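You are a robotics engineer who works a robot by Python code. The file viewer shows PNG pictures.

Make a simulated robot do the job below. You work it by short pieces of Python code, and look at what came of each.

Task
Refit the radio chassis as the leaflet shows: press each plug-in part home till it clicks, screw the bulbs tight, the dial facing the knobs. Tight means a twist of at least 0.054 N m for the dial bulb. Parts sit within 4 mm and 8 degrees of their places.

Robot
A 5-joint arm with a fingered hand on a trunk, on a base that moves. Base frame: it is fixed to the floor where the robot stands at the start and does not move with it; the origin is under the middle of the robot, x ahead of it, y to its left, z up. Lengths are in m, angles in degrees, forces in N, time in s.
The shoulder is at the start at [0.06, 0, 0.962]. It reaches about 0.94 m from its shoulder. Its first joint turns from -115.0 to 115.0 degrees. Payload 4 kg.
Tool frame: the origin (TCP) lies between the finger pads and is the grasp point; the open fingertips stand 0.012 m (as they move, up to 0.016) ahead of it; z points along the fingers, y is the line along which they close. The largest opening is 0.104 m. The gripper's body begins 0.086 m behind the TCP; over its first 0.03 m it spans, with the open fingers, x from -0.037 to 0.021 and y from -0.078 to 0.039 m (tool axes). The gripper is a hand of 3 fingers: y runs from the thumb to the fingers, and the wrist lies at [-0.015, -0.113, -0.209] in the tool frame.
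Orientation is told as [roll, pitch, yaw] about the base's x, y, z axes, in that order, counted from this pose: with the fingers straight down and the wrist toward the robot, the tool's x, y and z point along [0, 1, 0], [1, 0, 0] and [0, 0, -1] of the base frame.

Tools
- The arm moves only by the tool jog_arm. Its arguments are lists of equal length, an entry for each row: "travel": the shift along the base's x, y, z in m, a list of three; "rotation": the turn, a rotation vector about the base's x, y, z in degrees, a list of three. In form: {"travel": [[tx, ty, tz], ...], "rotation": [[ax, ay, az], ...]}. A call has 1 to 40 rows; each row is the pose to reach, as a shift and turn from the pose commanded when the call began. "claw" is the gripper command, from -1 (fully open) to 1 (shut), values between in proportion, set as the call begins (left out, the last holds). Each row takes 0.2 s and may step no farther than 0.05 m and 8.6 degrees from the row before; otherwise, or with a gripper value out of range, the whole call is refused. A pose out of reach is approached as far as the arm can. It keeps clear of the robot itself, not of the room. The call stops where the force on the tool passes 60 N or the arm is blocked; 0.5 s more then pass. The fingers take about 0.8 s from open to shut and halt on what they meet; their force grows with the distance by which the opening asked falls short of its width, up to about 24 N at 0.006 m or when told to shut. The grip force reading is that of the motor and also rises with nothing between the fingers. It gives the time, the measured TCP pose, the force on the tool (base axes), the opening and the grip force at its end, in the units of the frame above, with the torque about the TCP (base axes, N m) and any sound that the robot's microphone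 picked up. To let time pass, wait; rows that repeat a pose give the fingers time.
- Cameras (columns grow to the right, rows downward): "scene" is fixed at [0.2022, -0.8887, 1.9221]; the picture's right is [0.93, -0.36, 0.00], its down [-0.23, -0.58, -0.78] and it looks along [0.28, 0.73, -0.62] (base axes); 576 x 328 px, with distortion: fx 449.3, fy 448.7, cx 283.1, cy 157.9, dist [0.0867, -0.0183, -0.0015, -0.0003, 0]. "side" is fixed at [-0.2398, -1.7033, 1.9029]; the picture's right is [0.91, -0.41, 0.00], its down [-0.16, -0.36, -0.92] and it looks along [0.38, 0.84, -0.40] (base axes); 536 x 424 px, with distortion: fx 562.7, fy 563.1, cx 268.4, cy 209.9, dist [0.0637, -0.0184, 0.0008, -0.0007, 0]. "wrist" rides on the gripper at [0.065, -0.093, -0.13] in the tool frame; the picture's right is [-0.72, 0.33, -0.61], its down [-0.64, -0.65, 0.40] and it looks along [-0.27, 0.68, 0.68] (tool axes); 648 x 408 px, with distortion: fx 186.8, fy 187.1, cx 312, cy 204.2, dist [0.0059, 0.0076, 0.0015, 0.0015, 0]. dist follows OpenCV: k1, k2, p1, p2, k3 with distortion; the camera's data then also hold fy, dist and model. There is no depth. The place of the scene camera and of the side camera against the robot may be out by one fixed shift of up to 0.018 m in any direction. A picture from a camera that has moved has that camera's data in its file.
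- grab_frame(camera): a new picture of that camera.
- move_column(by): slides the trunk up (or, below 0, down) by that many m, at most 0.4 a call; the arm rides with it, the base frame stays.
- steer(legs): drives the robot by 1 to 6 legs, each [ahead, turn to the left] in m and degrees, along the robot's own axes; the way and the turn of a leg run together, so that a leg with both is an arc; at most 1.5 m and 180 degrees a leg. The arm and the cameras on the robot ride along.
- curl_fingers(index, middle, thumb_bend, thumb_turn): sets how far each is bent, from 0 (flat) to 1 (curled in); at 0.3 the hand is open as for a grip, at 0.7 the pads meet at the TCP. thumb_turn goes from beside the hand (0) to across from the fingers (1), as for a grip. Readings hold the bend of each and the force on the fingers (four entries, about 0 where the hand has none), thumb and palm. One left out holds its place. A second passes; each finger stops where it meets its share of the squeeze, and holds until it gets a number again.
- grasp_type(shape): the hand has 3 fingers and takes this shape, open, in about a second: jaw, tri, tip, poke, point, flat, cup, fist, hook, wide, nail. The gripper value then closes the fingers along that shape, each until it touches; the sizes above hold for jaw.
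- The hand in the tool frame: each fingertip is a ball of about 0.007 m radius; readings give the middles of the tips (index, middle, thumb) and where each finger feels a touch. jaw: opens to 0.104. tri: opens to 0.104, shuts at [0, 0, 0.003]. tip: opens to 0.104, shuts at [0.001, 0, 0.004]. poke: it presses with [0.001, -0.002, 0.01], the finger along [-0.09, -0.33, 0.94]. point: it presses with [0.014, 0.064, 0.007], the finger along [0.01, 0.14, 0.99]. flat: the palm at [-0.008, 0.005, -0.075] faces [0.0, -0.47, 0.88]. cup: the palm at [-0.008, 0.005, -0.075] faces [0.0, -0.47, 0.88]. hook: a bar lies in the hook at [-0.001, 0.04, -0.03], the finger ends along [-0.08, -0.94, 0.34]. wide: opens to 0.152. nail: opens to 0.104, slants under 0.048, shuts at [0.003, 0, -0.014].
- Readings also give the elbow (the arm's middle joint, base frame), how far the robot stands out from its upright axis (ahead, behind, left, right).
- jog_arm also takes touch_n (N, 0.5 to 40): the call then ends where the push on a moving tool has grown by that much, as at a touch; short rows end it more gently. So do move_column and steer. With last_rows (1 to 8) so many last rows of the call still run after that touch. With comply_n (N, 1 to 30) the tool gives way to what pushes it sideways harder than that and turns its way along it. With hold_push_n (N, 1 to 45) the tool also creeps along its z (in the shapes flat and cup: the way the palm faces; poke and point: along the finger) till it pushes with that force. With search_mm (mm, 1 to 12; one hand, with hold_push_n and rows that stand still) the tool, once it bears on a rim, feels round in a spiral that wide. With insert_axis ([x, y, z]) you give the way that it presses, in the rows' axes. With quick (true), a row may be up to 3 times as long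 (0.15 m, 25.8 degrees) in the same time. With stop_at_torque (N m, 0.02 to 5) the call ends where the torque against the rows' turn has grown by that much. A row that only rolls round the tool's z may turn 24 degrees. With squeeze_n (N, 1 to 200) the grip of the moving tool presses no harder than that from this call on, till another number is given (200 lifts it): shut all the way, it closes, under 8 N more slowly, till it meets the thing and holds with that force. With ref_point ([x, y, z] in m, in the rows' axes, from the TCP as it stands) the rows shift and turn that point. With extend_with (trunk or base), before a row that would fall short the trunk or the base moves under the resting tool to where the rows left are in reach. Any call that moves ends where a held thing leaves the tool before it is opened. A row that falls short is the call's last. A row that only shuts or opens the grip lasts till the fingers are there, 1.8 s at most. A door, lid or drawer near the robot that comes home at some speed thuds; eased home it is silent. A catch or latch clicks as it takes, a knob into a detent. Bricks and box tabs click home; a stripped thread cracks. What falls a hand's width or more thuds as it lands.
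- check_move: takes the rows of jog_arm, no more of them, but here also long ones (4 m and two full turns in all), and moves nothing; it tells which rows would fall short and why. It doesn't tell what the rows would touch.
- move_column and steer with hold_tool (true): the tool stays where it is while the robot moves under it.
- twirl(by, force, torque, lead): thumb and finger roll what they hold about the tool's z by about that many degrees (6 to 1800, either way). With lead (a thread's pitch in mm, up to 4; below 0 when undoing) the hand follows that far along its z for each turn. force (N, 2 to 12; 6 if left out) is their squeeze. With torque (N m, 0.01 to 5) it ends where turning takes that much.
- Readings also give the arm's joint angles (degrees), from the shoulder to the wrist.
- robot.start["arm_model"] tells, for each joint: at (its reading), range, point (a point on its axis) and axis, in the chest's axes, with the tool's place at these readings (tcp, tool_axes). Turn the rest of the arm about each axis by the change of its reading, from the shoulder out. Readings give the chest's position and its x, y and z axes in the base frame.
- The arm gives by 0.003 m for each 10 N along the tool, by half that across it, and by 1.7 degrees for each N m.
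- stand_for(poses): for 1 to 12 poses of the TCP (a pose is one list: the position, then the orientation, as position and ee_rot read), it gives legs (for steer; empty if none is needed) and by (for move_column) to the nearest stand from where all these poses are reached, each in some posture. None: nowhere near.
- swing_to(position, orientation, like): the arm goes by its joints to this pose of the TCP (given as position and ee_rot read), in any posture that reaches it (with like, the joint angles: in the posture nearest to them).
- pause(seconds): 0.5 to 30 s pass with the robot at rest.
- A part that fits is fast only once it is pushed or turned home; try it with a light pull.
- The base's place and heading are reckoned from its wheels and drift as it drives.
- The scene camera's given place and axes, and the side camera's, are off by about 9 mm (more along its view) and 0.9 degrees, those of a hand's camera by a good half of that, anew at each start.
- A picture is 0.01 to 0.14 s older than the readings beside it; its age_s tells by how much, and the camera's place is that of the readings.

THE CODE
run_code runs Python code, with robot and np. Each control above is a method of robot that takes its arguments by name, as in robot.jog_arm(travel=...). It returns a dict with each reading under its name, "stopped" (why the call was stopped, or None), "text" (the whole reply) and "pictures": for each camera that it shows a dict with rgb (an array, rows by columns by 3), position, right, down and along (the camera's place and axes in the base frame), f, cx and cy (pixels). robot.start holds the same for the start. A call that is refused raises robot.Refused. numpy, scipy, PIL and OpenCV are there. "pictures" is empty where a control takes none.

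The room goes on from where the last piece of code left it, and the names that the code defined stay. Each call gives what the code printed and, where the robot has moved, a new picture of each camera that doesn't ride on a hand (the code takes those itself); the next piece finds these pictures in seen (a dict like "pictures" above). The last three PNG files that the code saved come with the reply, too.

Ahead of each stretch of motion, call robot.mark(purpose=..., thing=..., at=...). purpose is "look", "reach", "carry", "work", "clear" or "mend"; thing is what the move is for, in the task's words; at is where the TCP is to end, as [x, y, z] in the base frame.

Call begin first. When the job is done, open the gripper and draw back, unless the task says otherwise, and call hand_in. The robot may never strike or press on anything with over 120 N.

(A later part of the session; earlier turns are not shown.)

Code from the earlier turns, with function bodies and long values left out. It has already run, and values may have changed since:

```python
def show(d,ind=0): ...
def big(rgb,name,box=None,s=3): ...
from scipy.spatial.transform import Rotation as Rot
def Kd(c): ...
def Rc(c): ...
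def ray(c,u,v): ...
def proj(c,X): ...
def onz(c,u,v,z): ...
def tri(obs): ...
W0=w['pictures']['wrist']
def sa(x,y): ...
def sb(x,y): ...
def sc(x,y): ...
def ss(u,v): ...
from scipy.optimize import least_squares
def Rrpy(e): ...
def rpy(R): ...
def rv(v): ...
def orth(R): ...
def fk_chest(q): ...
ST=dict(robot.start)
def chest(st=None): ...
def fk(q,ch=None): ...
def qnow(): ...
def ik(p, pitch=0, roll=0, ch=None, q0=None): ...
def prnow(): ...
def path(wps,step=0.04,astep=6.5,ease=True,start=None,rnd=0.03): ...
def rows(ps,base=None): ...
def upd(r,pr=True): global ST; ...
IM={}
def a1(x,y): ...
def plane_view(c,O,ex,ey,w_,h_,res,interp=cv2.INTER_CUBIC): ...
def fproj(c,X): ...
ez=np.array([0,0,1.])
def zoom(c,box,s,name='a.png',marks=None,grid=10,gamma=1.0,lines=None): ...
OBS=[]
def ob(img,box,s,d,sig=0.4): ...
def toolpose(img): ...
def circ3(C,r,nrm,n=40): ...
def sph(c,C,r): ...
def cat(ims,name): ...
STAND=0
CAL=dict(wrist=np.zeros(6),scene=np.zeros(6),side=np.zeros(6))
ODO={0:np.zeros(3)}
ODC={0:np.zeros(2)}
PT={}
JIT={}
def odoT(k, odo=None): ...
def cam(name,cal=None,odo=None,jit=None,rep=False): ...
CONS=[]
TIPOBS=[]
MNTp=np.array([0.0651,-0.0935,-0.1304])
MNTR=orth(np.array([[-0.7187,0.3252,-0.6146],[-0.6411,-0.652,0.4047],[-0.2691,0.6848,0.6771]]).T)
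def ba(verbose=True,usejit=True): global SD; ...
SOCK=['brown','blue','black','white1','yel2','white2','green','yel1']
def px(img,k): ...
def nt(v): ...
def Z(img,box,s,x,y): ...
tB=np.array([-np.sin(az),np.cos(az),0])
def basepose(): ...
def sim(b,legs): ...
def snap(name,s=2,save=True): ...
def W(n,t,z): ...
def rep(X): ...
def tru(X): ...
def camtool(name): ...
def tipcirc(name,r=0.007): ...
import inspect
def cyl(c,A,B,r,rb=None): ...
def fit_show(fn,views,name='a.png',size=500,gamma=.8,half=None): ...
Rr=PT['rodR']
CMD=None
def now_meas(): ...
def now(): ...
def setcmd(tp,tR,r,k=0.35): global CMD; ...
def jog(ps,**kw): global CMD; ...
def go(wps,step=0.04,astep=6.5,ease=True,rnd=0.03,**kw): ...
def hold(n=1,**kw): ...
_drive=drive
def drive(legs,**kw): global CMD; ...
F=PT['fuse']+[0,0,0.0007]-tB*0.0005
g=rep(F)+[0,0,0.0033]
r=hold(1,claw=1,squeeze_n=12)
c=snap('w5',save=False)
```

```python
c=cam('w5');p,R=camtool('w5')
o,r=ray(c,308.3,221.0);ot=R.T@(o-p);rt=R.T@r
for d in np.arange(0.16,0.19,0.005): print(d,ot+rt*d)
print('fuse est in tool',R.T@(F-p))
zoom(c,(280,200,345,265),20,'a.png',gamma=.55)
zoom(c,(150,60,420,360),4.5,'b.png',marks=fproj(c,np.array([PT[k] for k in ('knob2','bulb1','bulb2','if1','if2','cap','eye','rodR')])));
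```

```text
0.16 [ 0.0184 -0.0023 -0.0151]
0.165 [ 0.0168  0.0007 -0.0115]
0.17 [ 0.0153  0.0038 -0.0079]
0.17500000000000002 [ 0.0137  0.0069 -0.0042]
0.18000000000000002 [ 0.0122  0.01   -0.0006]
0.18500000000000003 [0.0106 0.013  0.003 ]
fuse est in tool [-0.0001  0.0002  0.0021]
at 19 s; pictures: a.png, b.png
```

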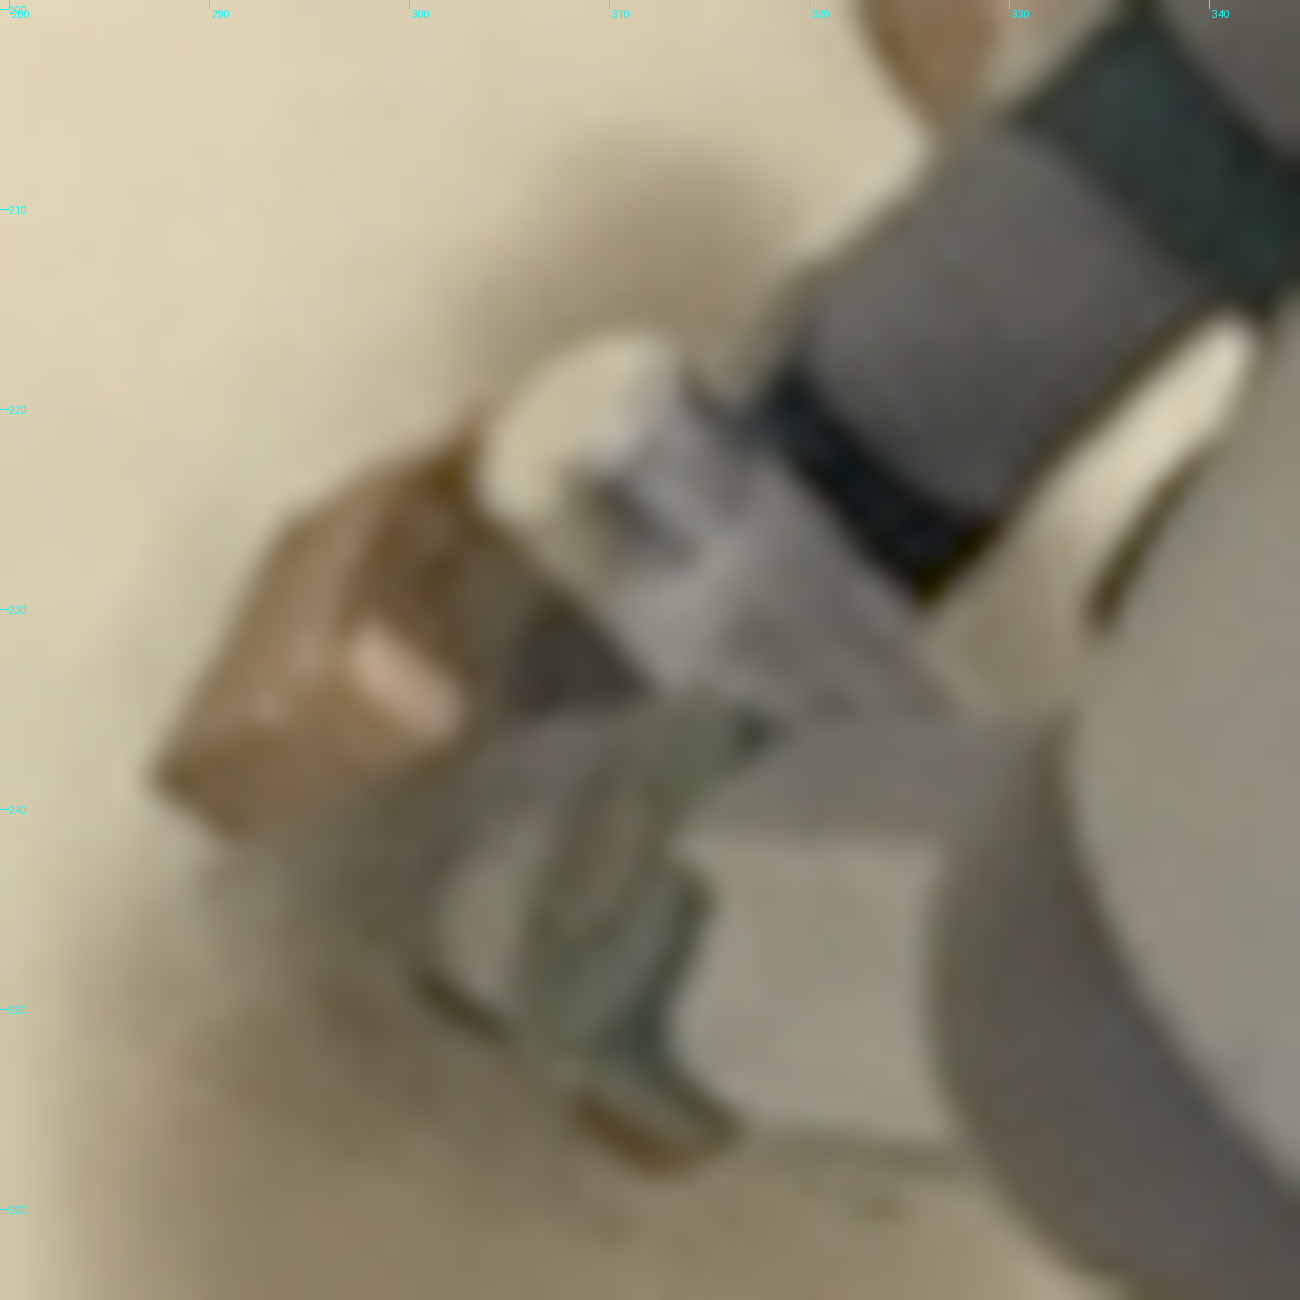

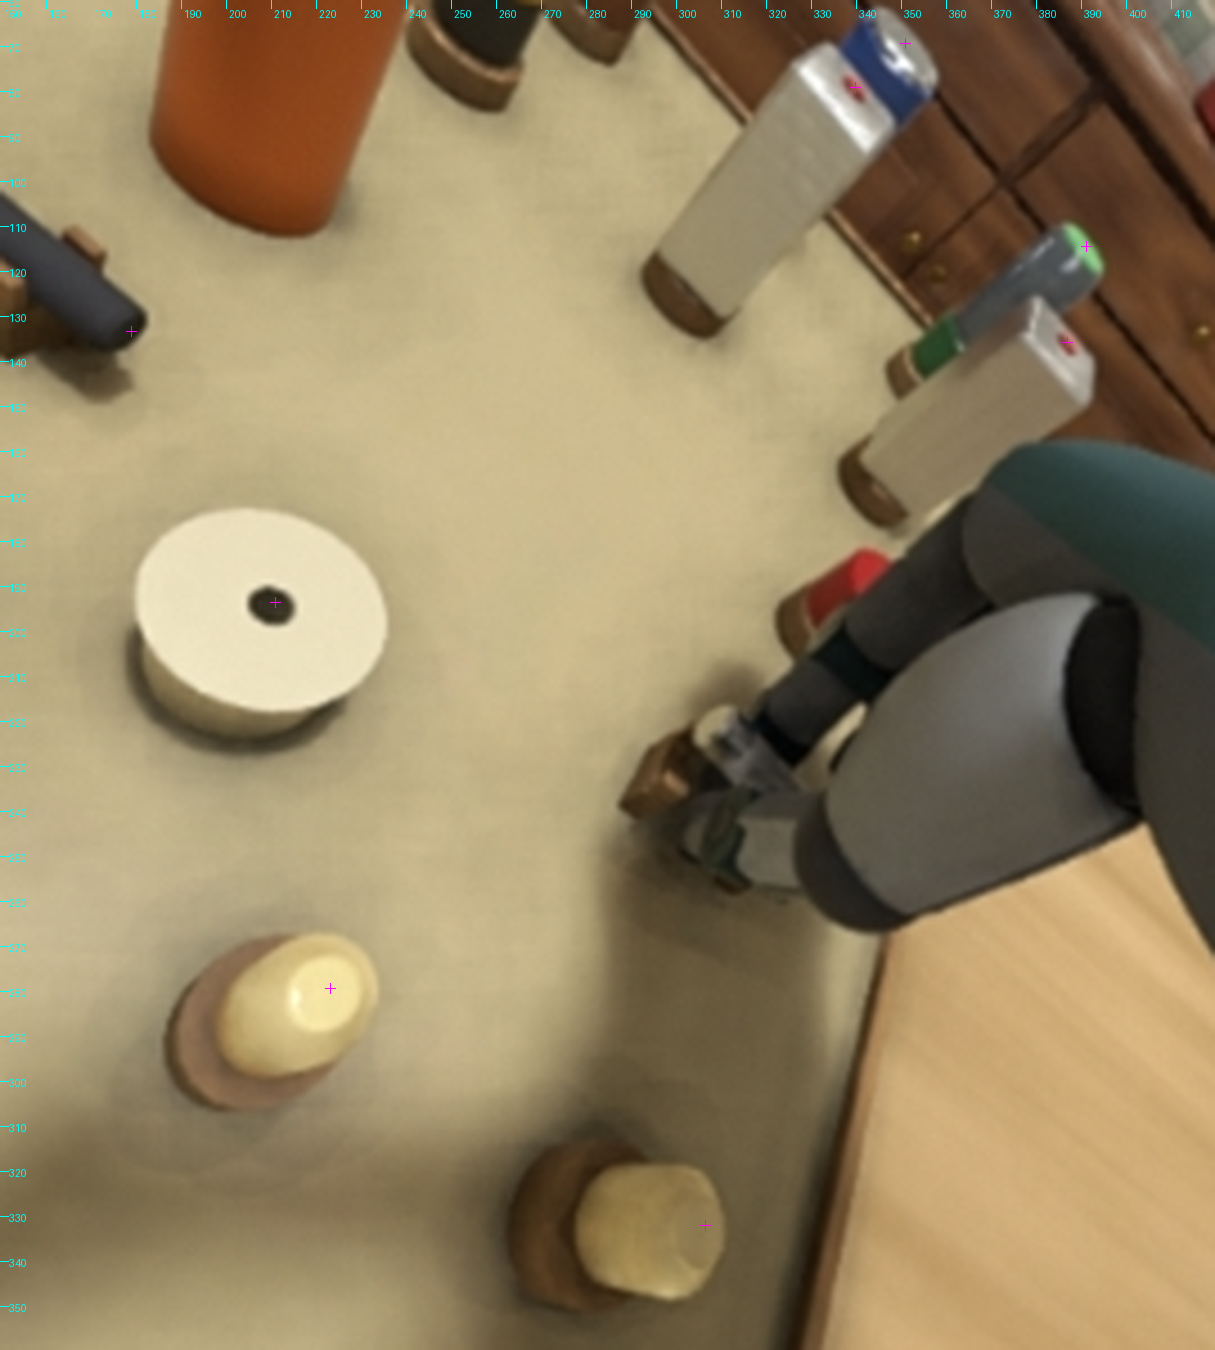

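```python
robot.mark(purpose='mend',thing='fuse',at=g.tolist())
r=hold(1,claw=0.84);print(ST['fingertips'])
c=snap('w6',save=False)
r=hold(1,claw=0.68);print(ST['fingertips'])
c=snap('w7',save=False)
cat([zoom(cam(n),(280,200,345,265),11,None,gamma=.55,lines=tipcirc(n)[::2]+cyl(cam(n),F+tB*.019,F-tB*.019,.005)) for n in('w6','w7')],'a.png')
```

```text
t 19.6 p [0.845, -0.0528, 0.842] e [-0.1, 0.1, 16.7] F [-0.5, -0.7, 0.6] T [-0.05, -0.02, 0.01] w 0.0083 g 0.0 ff [0.1, 0.1, 0.0, 0.0, 0.1, 0.0] stop None ['mean force: [0.03, -0.19, 0.13]', "joints allow a turn about the tool's z of: [0.0, 0.0]"]
[[0.0009, 0.0105, 0.0035], [-0.0089, -0.004, -0.0482], [-0.0007, -0.0127, 0.0032]]
t 20.2 p [0.845, -0.0528, 0.842] e [-0.1, 0.1, 16.7] F [-0.9, 0.1, -0.1] T [-0.01, -0.01, 0.02] w 0.0163 g 0.0 ff [0.0, 0.1, 0.0, 0.0, 0.0, 0.0] stop None ['mean force: [0.02, -0.12, 0.38]', "joints allow a turn about the tool's z of: [0.0, 0.0]"]
[[-0.0002, 0.0142, 0.004], [-0.0088, -0.0037, -0.0465], [-0.0008, -0.0159, 0.0031]]
at 20 s; pictures: scene, side, a.png
```

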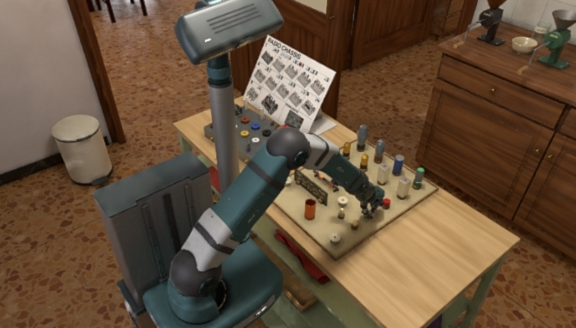

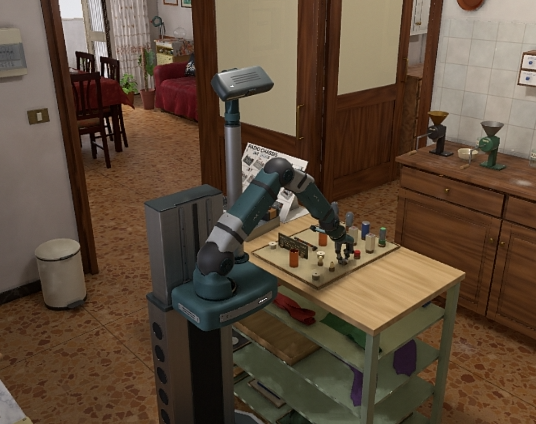

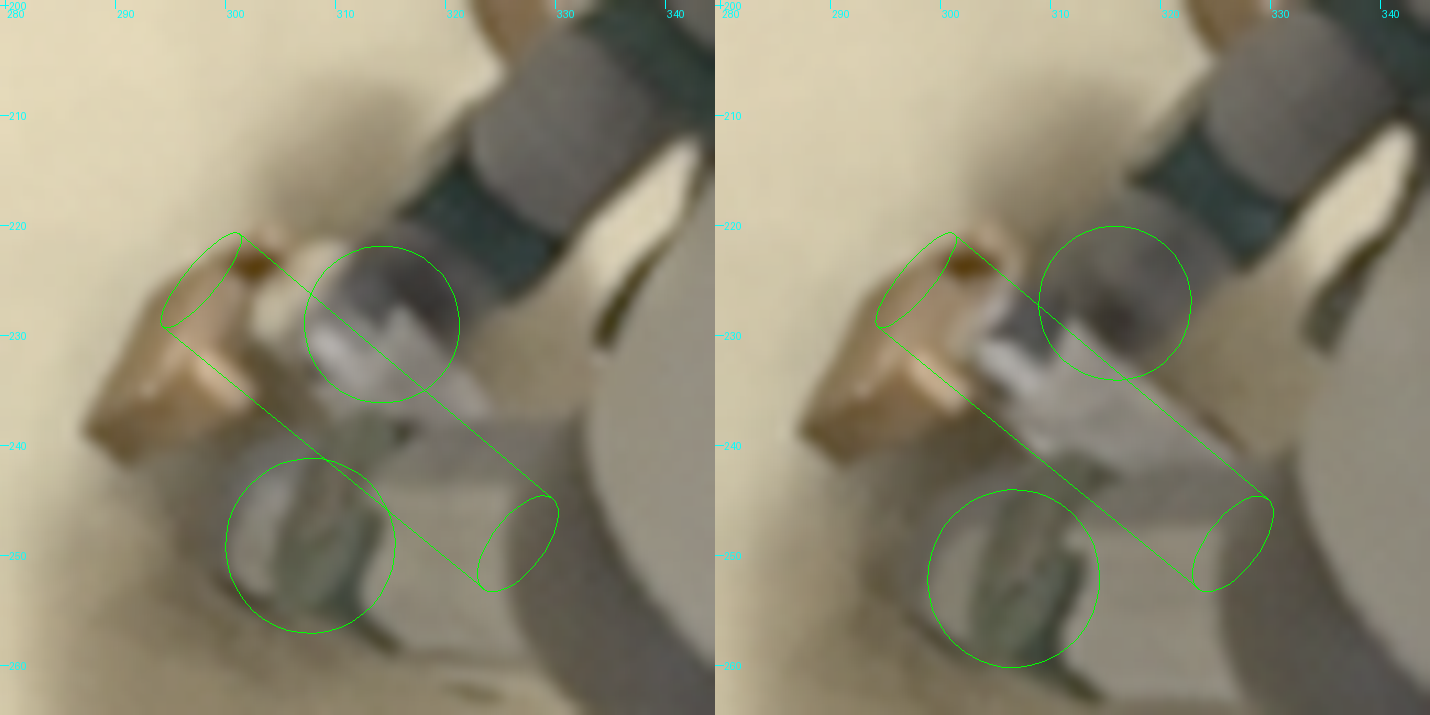

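```python
c=cam('w7');p,R=camtool('w7')
def ray_tool(name,u,v,axis=1,val=0.):
    c=cam(name);p,R=camtool(name);o,r=ray(c,u,v);ot=R.T@(o-p);rt=R.T@r;return ot+rt*(val-ot[axis])/rt[axis]
cat([zoom(cam(n),(290,212,335,257),17,None,gamma=.6) for n in('w6','w7')],'a.png')
for uv in ((303.5,228.5),(309,234),(322,242)): print(ray_tool('w7',*uv))
i1=zoom(seen['scene'],(350,190,390,230),18,None);i2=zoom(seen['side'],(325,245,360,280),20,None);cat([i1,i2],'b.png')
```

```text
[0.013  0.     0.0002]
[0.005  0.     0.0014]
[-0.0093  0.     -0.0018]
at 20 s; pictures: a.png, b.png
```

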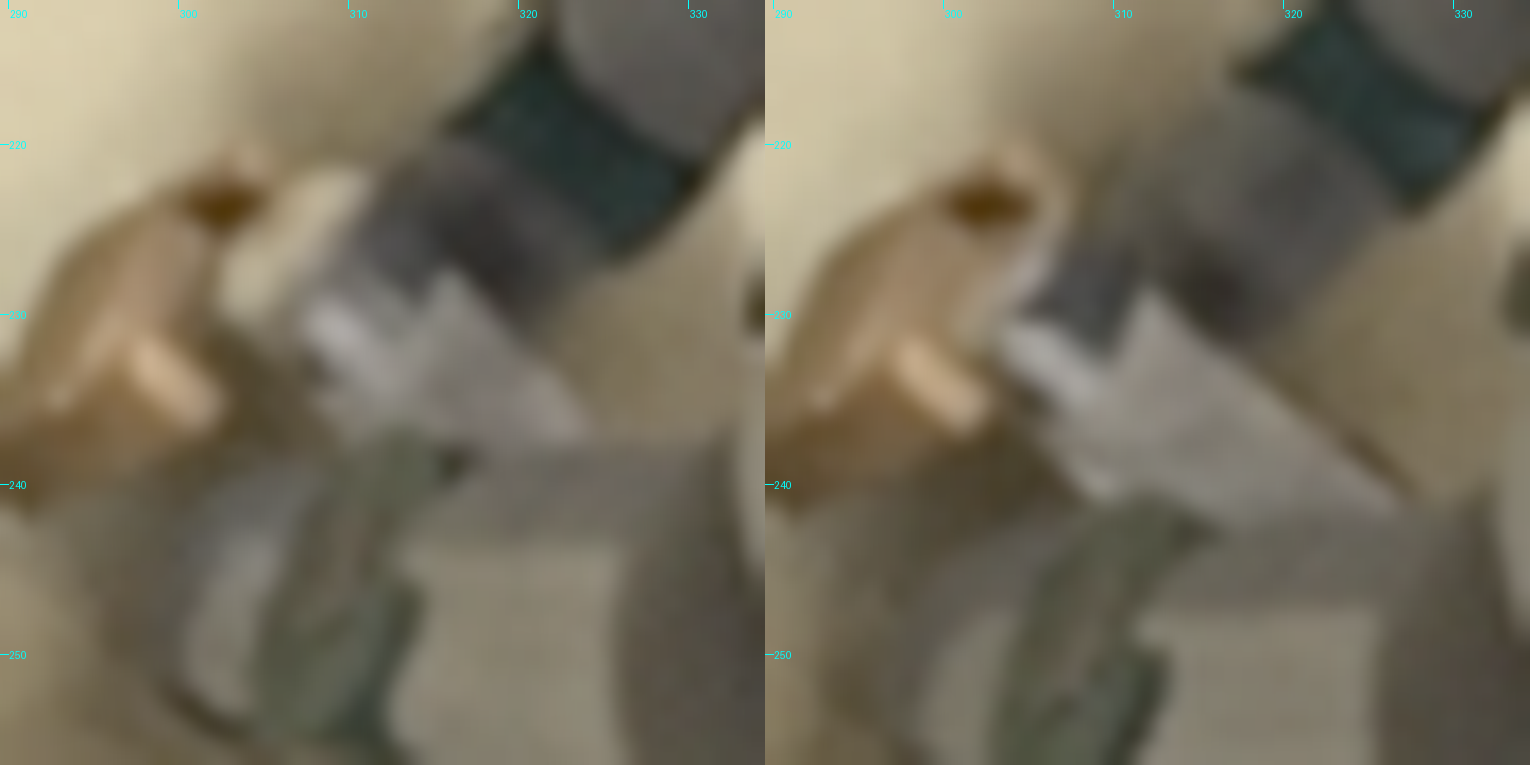

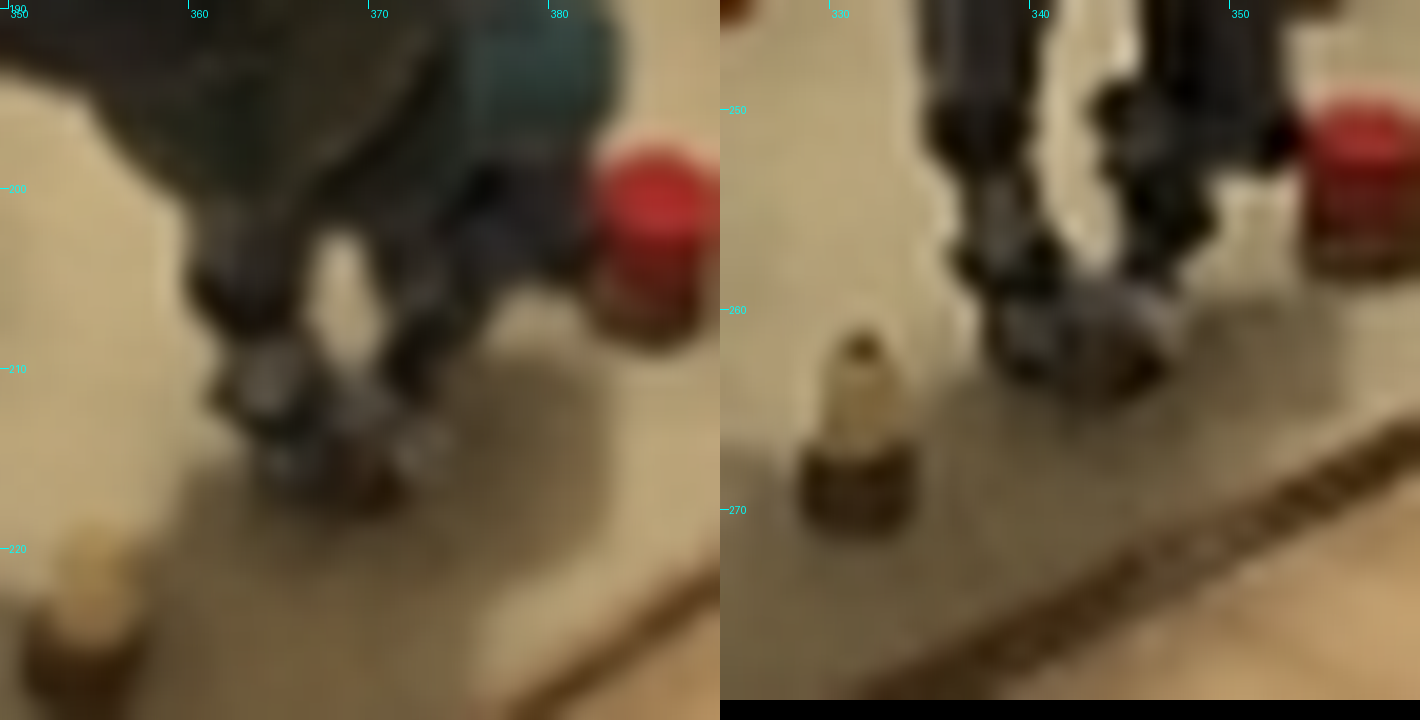

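```python
ob('w5',(150,60),4.5,dict(knob2=(271,606),if1=(853,88),if2=(1067,344),eye=(1083,248)),.25)
ob('w5',(150,60),4.5,dict(bulb1=(325,993),rodR=(129,331)),.5)
ob('w5',(280,200),20,dict(hNL=(405,680)),.4);ob('w7',(290,212),17,dict(hNL=(940-765,382),hFL=(1015-765,168)),.5)
ob('w3',(160,60),7,dict(hNL=(121,1247),hFL=(181,1178)),.4);ob('w4',(260,190),14,dict(hNL=(297,742),hFL=(375,592)),.4)
ob('w7',(150,60),4.5,dict(knob2=(271,606),if1=(853,88),if2=(1067,344)),.25)
ba()
p,R=camtool('w7')
for k in('hNL','hFL','fuse'): print(k,R.T@(PT[k]-p),SD[3][k])
yh=(R.T@((PT['hNL']+PT['hFL'])/2-p))[1]
# fuse edges in w7: upper silhouette and lower one
for uv in ((312.2,227.8),(327,240.8),(305.5,236.5),(309.5,241)): print(ray_tool('w7',*uv,1,yh))
```

```text
cost 35.28643395400577 385 177
wrist [-0.0039  0.0024 -0.0056 -0.1709 -0.1541  0.4221] [0.0009 0.0009 0.0024 0.1541 0.1081 0.1124]
[-0.0014  0.0111 -0.0092 -0.7965  0.2797 -0.1677] [-0.0018  0.0025 -0.0042  0.0783  0.2273  0.4123]
{0: (array([0., 0., 0.]), array([0., 0., 0.])), 1: (array([-0.0009,  0.0004,  0.9143]), array([0.0016, 0.0027, 0.2266]))}
hNL [ 0.0142 -0.0069 -0.0001] [0.0021 0.0019 0.0022]
hFL [0.014  0.0091 0.0025] [0.0022 0.002  0.0023]
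fuse [0.0002 0.0005 0.0038] [0.0022 0.002  0.0027]
[ 0.0088  0.0011 -0.0077]
[-0.0109  0.0011 -0.007 ]
[0.0037 0.0011 0.009 ]
[-0.003   0.0011  0.0106]
at 20 s; pictures: none, as the robot has not moved
```

```python
def tshift(d):
    p,R=now();return p+R@np.array(d)
go([tshift([-0.0035,0.0015,-0.002])])
r=hold(1,claw=1,squeeze_n=4);print(r['text'])
c=snap('w8',save=False)
zoom(cam('w8'),(280,200,345,265),14,'a.png',gamma=.55,lines=tipcirc('w8')[::2]);
```

```text
t 20.9 p [0.8481, -0.0557, 0.8437] e [0.3, -0.2, 16.1] F [-0.1, -0.3, 0.1] T [0.0, 0.0, -0.01] w 0.0168 g 0.0 ff [0.0, 0.0, 0.0, 0.1, 0.0, 0.0] stop None ["joints allow a turn about the tool's z of: [0.0, 0.0]"]
t 22.2 p [0.848, -0.0562, 0.8432] e [0.1, 0.0, 16.3] F [-1.2, -0.6, -0.7] T [0.0, 0.0, 0.0] w 0.0057 g 2.9 ff [1.8, 0.1, 0.0, 0.1, 3.4, 0.0] stop None ['mean force: [-1.01, 0.1, -0.12]', 'touch: [[0.0022, 0.0008, 0.0002], -, [-0.001, -0.0085, 0.0]]', "joints allow a turn about the tool's z of: [0.0, 0.0]"]
time_s: 22.2
position: [0.848, -0.0562, 0.8432]
ee_rot: [0.1, 0.0, 16.3]
force: [-1.2, -0.6, -0.7]
mean force: [-1.01, 0.1, -0.12]
wrist_torque: [0.0, 0.0, 0.0]
width: 0.0057
grip_force: 2.9
shape: tip
bend: [0.7, 0.96, 0.66, 1.0]
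finger forces: [1.8, 0.1, 0.0, 0.1, 3.4, 0.0]
fingertips: [[0.0017, 0.0062, 0.0032], [-0.0096, -0.0026, -0.0509], [0.001, -0.013, 0.0025]]
touch: [[0.0022, 0.0008, 0.0002], -, [-0.001, -0.0085, 0.0]]
joint angles: [-90.5, 43.7, 0.0, 96.4, 0.0, 2.9, 0.1]
elbow: [0.4941, -0.1752, 1.3025]
joints allow a turn about the tool's z of: [0.0, 0.0]
trunk travel left (down, up): [-0.594, 0.396]
robot x, y, heading: [0.228, -0.19, -74.4]
stands out: [0.286, 0.286, 0.674, 0.326]
chest position: [0.2296, -0.1901, 1.0813]
chest axes: [[0.2729, -0.9621, 0.0], [0.9621, 0.2729, -0.0001], [0.0001, 0.0001, 1.0]]
at 22 s; pictures: scene, side, a.png
```

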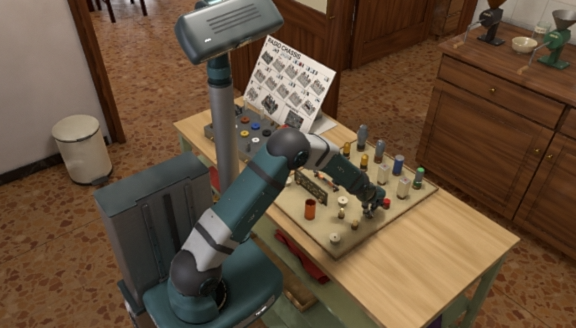

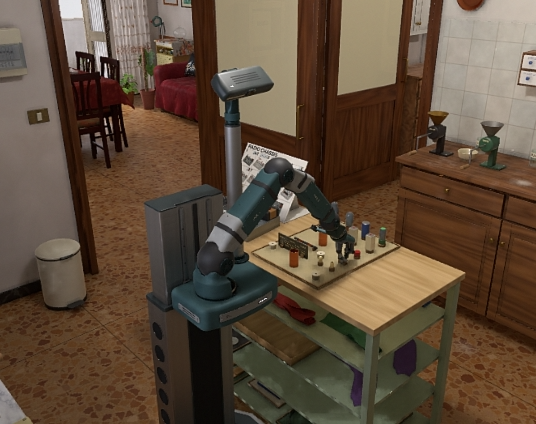

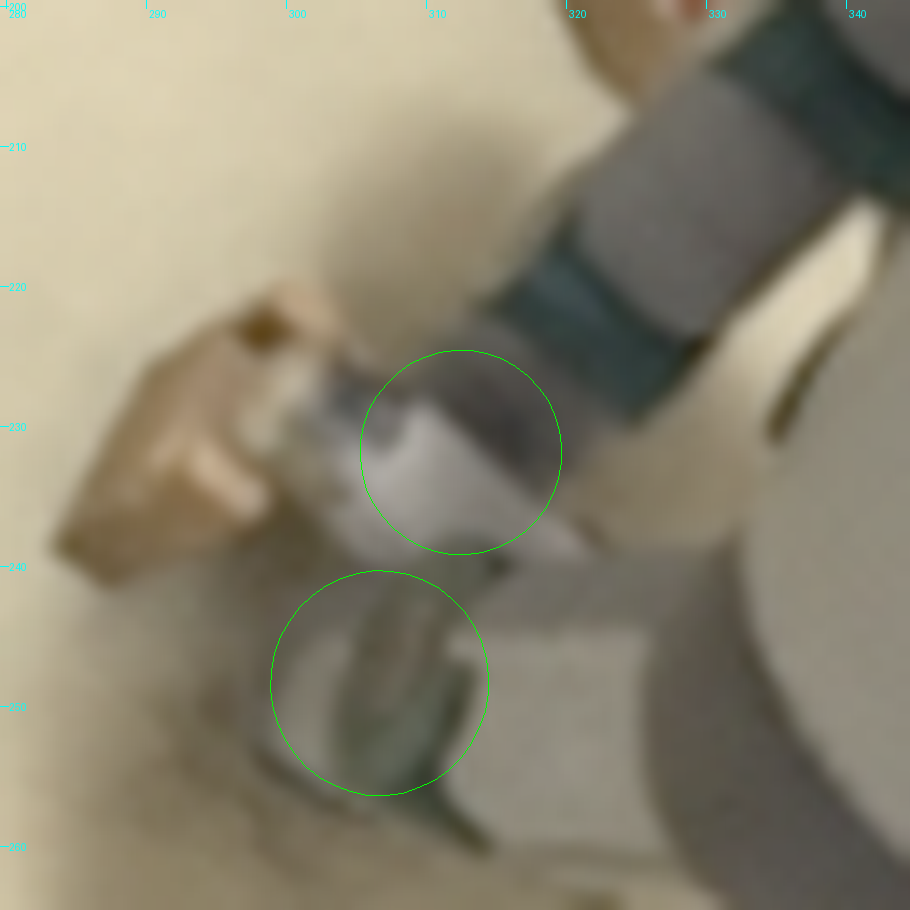

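```python
go([tshift([0.0005,-0.0025,-0.0045])],claw=0.68)
c=snap('w9',save=False)
r=hold(1,claw=1,squeeze_n=4);print(ST['fingertips'])
c=snap('w10',save=False)
cat([zoom(cam(n),(275,205,340,270),11,None,gamma=.55,lines=tipcirc(n)[::2]) for n in('w9','w10')],'a.png')
```

```text
t 22.9 p [0.8441, -0.0562, 0.8483] e [0.0, 0.0, 16.3] F [-0.1, 0.5, -0.9] T [-0.01, -0.03, 0.01] w 0.0118 g 0.2 ff [0.0, 0.0, 0.0, 0.0, 0.1, 0.0] stop None ["joints allow a turn about the tool's z of: [0.0, 0.0]"]
t 24.0 p [0.8438, -0.0561, 0.8481] e [0.1, 0.0, 16.3] F [0.1, 1.0, 0.7] T [0.03, -0.01, 0.03] w 0.0031 g 2.3 ff [2.9, 0.0, 0.1, 0.0, 3.4, 0.0] stop None ['mean force: [-0.27, 0.07, 0.41]', 'touch: [[0.0011, 0.0045, 0.0041], -, [0.0, -0.0059, 0.0041]]', "joints allow a turn about the tool's z of: [0.0, 0.0]"]
[[0.0014, 0.0093, 0.0047], [-0.0096, -0.0026, -0.0509], [-0.0001, -0.0111, 0.0026]]
at 24 s; pictures: scene, side, a.png
```

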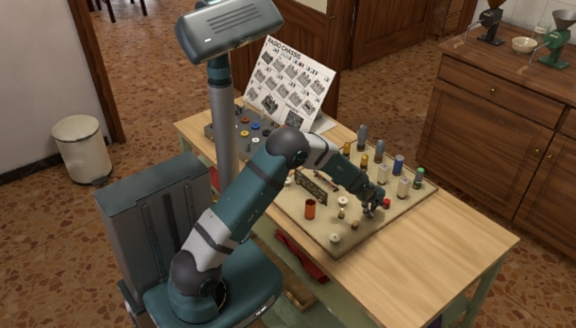

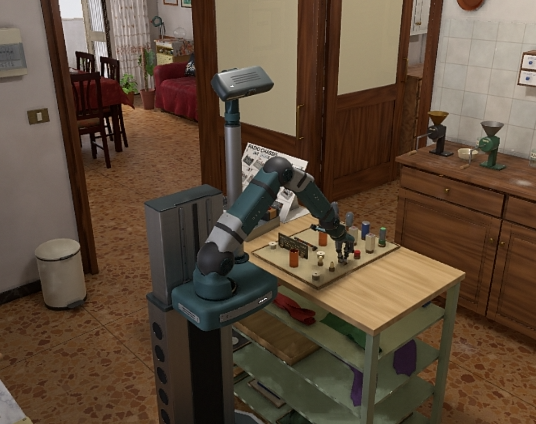

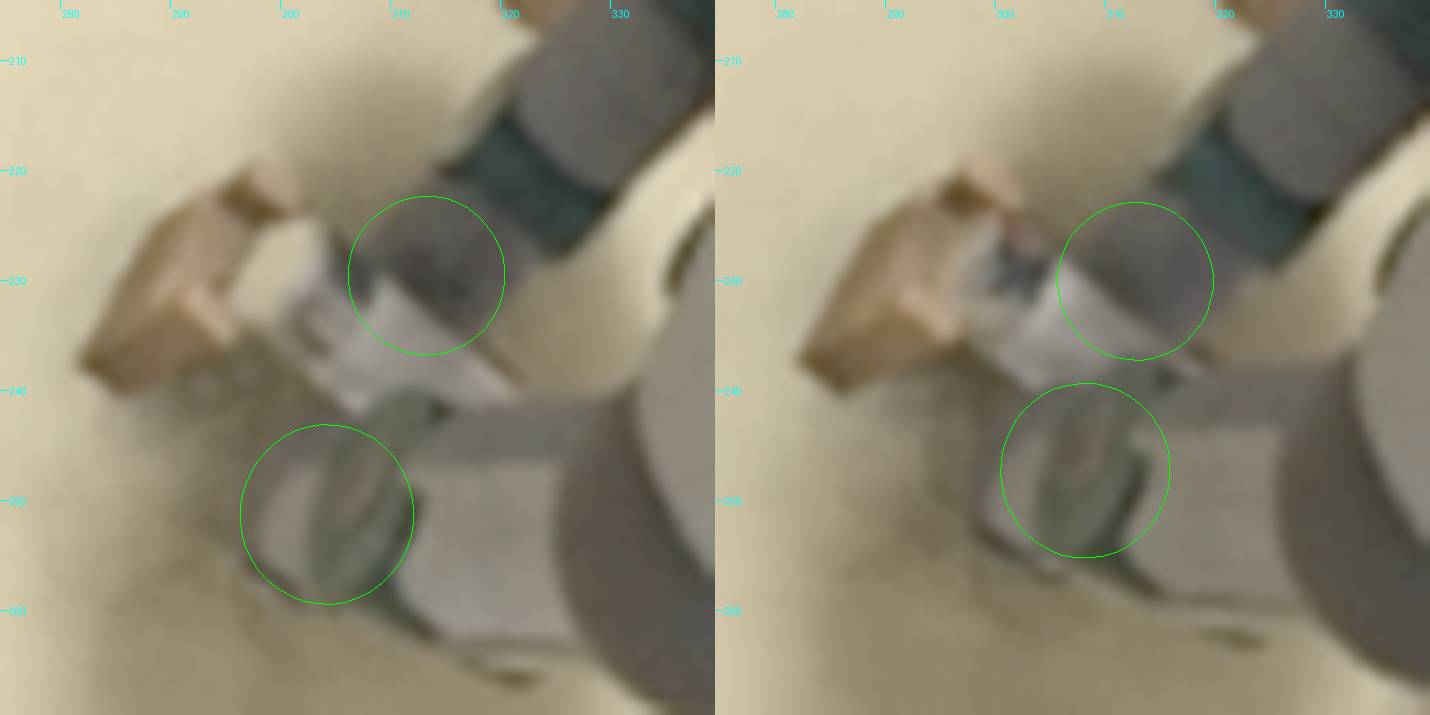

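```python
def tool_con(key,img,val,sig,axes=(1,2)):
    c=IM[img];Rr=Rc(c)@MNTR.T;pr=(np.array(c['position'])-Rr@MNTp+np.array(c['st']['position']))/2;k=c['stand']
    def g(p):
        Q,t=odoT(k,p.get('_odo'));return ((Rr.T@(Q.T@(p[key]-t)-pr))[list(axes)]-val)/sig
    CONS.append(g)
src=inspect.getsource(ba) if False else None
def ba(verbose=True,usejit=True,nfev=30):
    cnt={}
    for o in OBS: cnt.setdefault(o[1],[]).append(o)
    names=[k for k in cnt if len(cnt[k])>1 or k in FREE]
    for k in names:
        if k not in PT: PT[k]=tri([(cam(o[0]),o[2],o[3]) for o in cnt[k]])[0]
    imgs=sorted({o[0] for o in OBS});stands=sorted(k for k in ODO if k)
    wi=[i for i in imgs if i not in('scene','side')] if usejit else []
    x0=np.concatenate([CAL['wrist'],CAL['scene'],CAL['side']]+[ODO[k] for k in stands]+[JIT.get(i,np.zeros(6)) for i in wi]+[PT[k] for k in names])
    by={i:[o for o in OBS if o[0]==i and o[1] in names] for i in imgs}
    ix={i:np.array([names.index(o[1]) for o in by[i]],int) for i in imgs};uv={i:np.array([o[2:4] for o in by[i]]) for i in imgs};sg={i:np.array([o[4] for o in by[i]])[:,None] for i in imgs}
    def un(x):
        cal=dict(wrist=x[:6],scene=x[6:12],side=x[12:18]);i=18;odo={0:np.zeros(3)}
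        for k in stands: odo[k]=x[i:i+3];i+=3
        jit={}
        for k in wi: jit[k]=x[i:i+6];i+=6
        return cal,odo,jit,dict(zip(names,x[i:].reshape(-1,3)))
    cache={}
    def f(x,det=False):
        cal,odo,jit,pt=un(x);r=[];D=[];A=x[len(x)-3*len(names):].reshape(-1,3)
        for i in imgs:
            if not by[i]: continue
            key=(i,cal[i if i in cal else 'wrist'].tobytes(),odo[IM[i].get('stand',0)].tobytes(),jit[i].tobytes() if i in jit else 0,A[ix[i]].tobytes())
            e=cache.get(key)
            if e is None: e=cache[key]=fproj(cam(i,cal,odo,jit),A[ix[i]])-uv[i]
            r.append((e/sg[i]).ravel())
            if det: D+=[(i,o[1],ee) for o,ee in zip(by[i],e)]
        if det: return D
        r.append(cal['wrist']/([.004,.004,.008]+[.45]*3))
        for k in('scene','side'): r.append(cal[k]/([.013]*3+[.7]*3))
        for k in stands:
            key=(k,odo[k].tobytes(),odo[k-1].tobytes());e=cache.get(key)
            if e is None:
                Q,t=odoT(k,odo);Q0,t0=odoT(k-1,odo);c=np.r_[ODC[k],0]
                e=cache[key]=np.r_[((Q@c+t)-(Q0@c+t0))[:2]/.008,(odo[k][2]-odo[k-1][2])/1.0]
            r.append(e)
        for k in wi: r.append(jit[k]/([.0004]*3+[.06]*3))
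        if TIPOBS:
            c=dict(W0);R=MNTR@rv(cal['wrist'][3:]);c.update(position=MNTp+MNTR@cal['wrist'][:3],right=R[:,0],down=R[:,1],along=R[:,2])
            r.append(((fproj(c,np.array([t[0] for t in TIPOBS]))-[t[1:3] for t in TIPOBS])/np.array([t[3] for t in TIPOBS])[:,None]).ravel())
        allp={**PT,**pt,'_odo':odo}
        for g in CONS: r.append(np.ravel(g(allp)))
        return np.concatenate(r)
    s=least_squares(f,x0,loss='soft_l1',f_scale=2,x_scale='jac',max_nfev=nfev,ftol=1e-5)
    cal,odo,jit,pt=un(s.x);CAL.update(cal);ODO.update(odo);JIT.update(jit);PT.update(pt)
    cov=np.linalg.pinv(s.jac.T@s.jac);sd=np.sqrt(np.diag(cov));global SD;SD=un(sd)
    if verbose:
        print('cost',round(s.cost,1),len(s.fun),len(x0),'wrist',CAL['wrist'],SD[0]['wrist']);print('odo',ODO[STAND],SD[1][STAND])
        for i,k,e in f(s.x,True):
            if np.linalg.norm(e)>1.0: print('  res',i,k,e)
FREE=set()
tool_con('fuse','w10',[-0.0007,0.0045],0.0008)
ba()
print(nt(PT['fuse']),nt(PT['yel2']),nt(PT['chFRtop']),nt(PT['trayFL']))
p,R=now()
robot.mark(purpose='carry',thing='fuse',at=[0.71,0.486,0.90])
go([p+[0,0,0.03],p+[0,0,0.125]],step=0.03,squeeze_n=7);print(ST['fingertips'])
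c=snap('w11',save=False)
i0=zoom(cam('w11'),(280,205,345,270),8,None,gamma=.6)
cat([i0,zoom(cam('w1'),(255,135,295,175),13,None),zoom(cam('w0'),(405,280,445,320),13,None)],'a.png')
```

```text
cost 34.4 387 177 wrist [-0.0032  0.0019 -0.009  -0.0677 -0.2078  0.3177] [0.0008 0.0009 0.0015 0.1563 0.1143 0.1082]
odo [-0.0005  0.0013  0.9367] [0.0017 0.0028 0.2319]
[ 0.7911 -0.2835  0.8427] [0.6902 0.2845 0.8806] [0.6381 0.1188 0.8679] [0.582  0.0279 0.8244]
t 25.6 p [0.8453, -0.0559, 0.9722] e [0.1, 0.0, 16.3] F [-0.9, 0.4, 1.0] T [-0.01, 0.0, 0.01] w 0.0026 g 3.2 ff [3.0, 0.0, 0.0, 0.0, 3.1, 0.1] stop None ['touch: [[0.0009, 0.0039, 0.0043], -, [-0.0003, -0.0058, 0.0037]]', "joints allow a turn about the tool's z of: [0.0, 0.0]"]
[[0.0014, 0.0093, 0.0047], [-0.0085, -0.003, -0.0534], [-0.0001, -0.0111, 0.0026]]
at 26 s; pictures: scene, side, a.png
```

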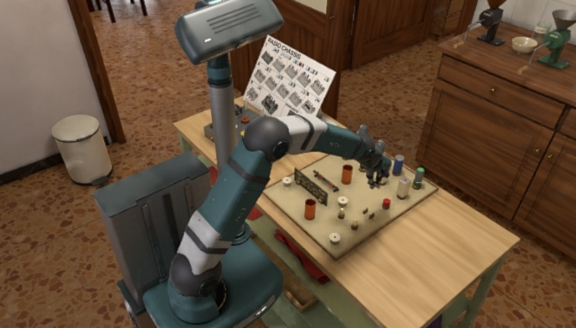

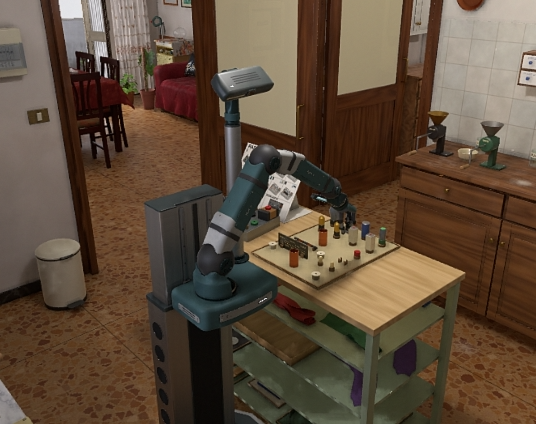

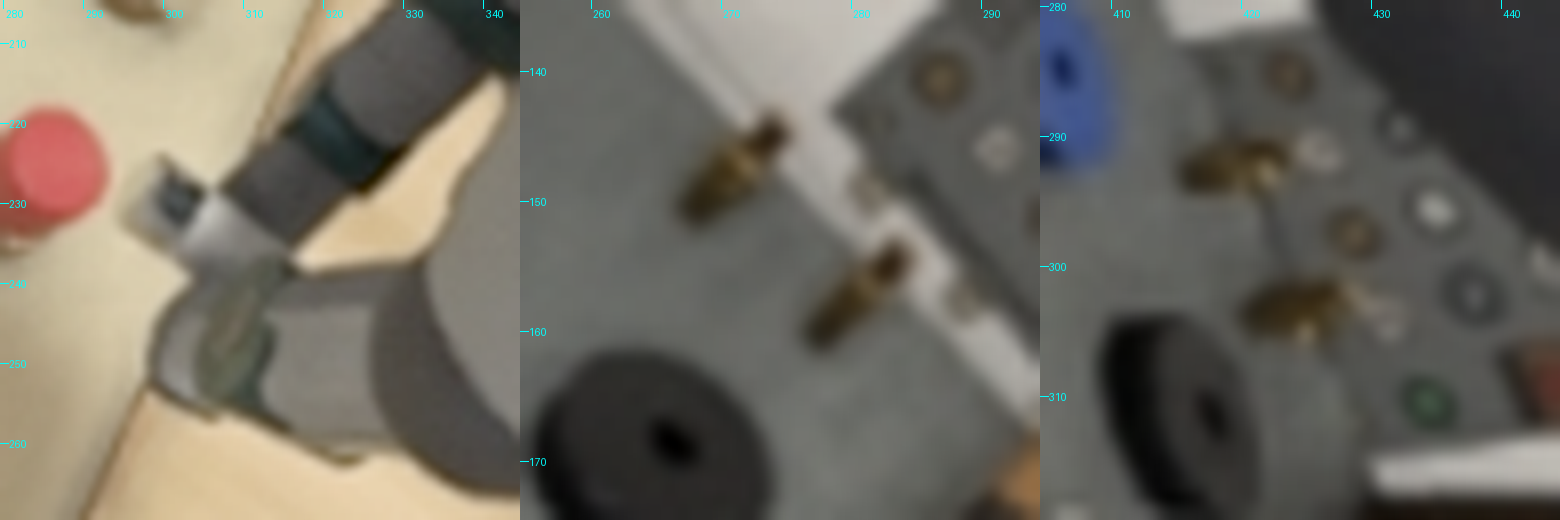

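```python
def chframe():
    global nC,tC,OC,azC
    A=np.array([PT[k] for k in('yel1','white1','yel2','white2','green')]);B=np.array([PT[k] for k in('brown','blue','black')])
    D=np.vstack([A-A.mean(0),B-B.mean(0)])[:,:2];v=np.linalg.svd(D)[2][0];v=v*np.sign(v[1])
    tC=np.r_[v,0];nC=np.array([v[1],-v[0],0]);OC=PT['yel2'].copy();OC[2]=0;azC=np.degrees(np.arctan2(nC[1],nC[0]))
chframe()
def cc(X): X=np.array(X)-OC;return np.array([X@nC,X@tC,X[2]])
def C(n,t,z): return OC+nC*n+tC*t+ez*z
print(azC)
for k in SOCK+['red','bh1','bh2','shaft1','shaft2','shaft3','chFRtop','chFLtop','chFRbot']: print(k,cc(PT[k]))
deck=PT['chFRtop'][2]
for uv in ((267.6,151.2),(277.2,161.0)): print(cc(onz(cam('w1'),*uv,deck)))
for uv in ((415.6,292.7),(420.4,303.6)): print(cc(onz(cam('w0'),*uv,deck)))
def leg_for(X,azim,lat=0.0155):
    # straight leg (ahead) so that the TCP over true point X has the true yaw azim
    Q,t=odoT(STAND);c,Cx=chest();sh=Q@(c+Cx@[0.06,0,0])+t;h=Q@Cx[:,0]
    tt=np.array([-np.sin(np.radians(azim)),np.cos(np.radians(azim)),0])
    return ((np.array(X)-sh)@tt-lat)/(h@tt)
```

```text
25.534564661074818
brown [0.0669 0.0696 0.8804]
blue [0.0665 0.0078 0.8804]
black [ 0.0662 -0.0563  0.8804]
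white1 [0.001  0.062  0.8805]
yel2 [0.     0.     0.8806]
white2 [-0.0007 -0.062   0.8806]
green [ 0.0026 -0.126   0.8808]
yel1 [0.0014 0.1238 0.8806]
red [ 0.0974 -0.1258  0.9214]
bh1 [-0.0504  0.1346  0.8827]
bh2 [-0.053  -0.1287  0.8828]
shaft1 [-0.091   0.1022  0.8471]
shaft2 [-0.0923  0.0032  0.8471]
shaft3 [-0.092  -0.0971  0.8471]
chFRtop [-0.0764 -0.156   0.8679]
chFLtop [-0.073   0.1604  0.8678]
chFRbot [-0.0764 -0.1556  0.8217]
[ 0.1178 -0.0298  0.8679]
[ 0.1171 -0.0582  0.8679]
[ 0.1201 -0.0292  0.8679]
[ 0.1197 -0.0574  0.8679]
at 26 s; pictures: none, as the robot has not moved
```

```python
clip=C(0.125,-0.0437,0.885)
d=leg_for(clip,25.0);print(d,clip)
robot.mark(purpose='carry',thing='fuse',at=rep(clip).tolist())
drive([(d,0)]);
c=snap('w12',2.4)
```

```text
-0.4585838391673599 [0.7093 0.4874 0.885 ]
t 28.7 p [0.7187, 0.39, 0.9722] e [0.1, -0.1, 15.9] F [0.2, 0.0, -0.3] T [0.02, -0.04, 0.0] w 0.0026 g 3.2 ff [3.0, 0.0, 0.0, 0.1, 3.1, 0.0] stop None ['touch: [[0.0006, 0.0042, 0.0045], -, [-0.0003, -0.0057, 0.0041]]']
base [  0.1028   0.2582 -74.5016] [0.1068, 0.2582, -74.5]
at 29 s; pictures: scene, side, w12.png
```

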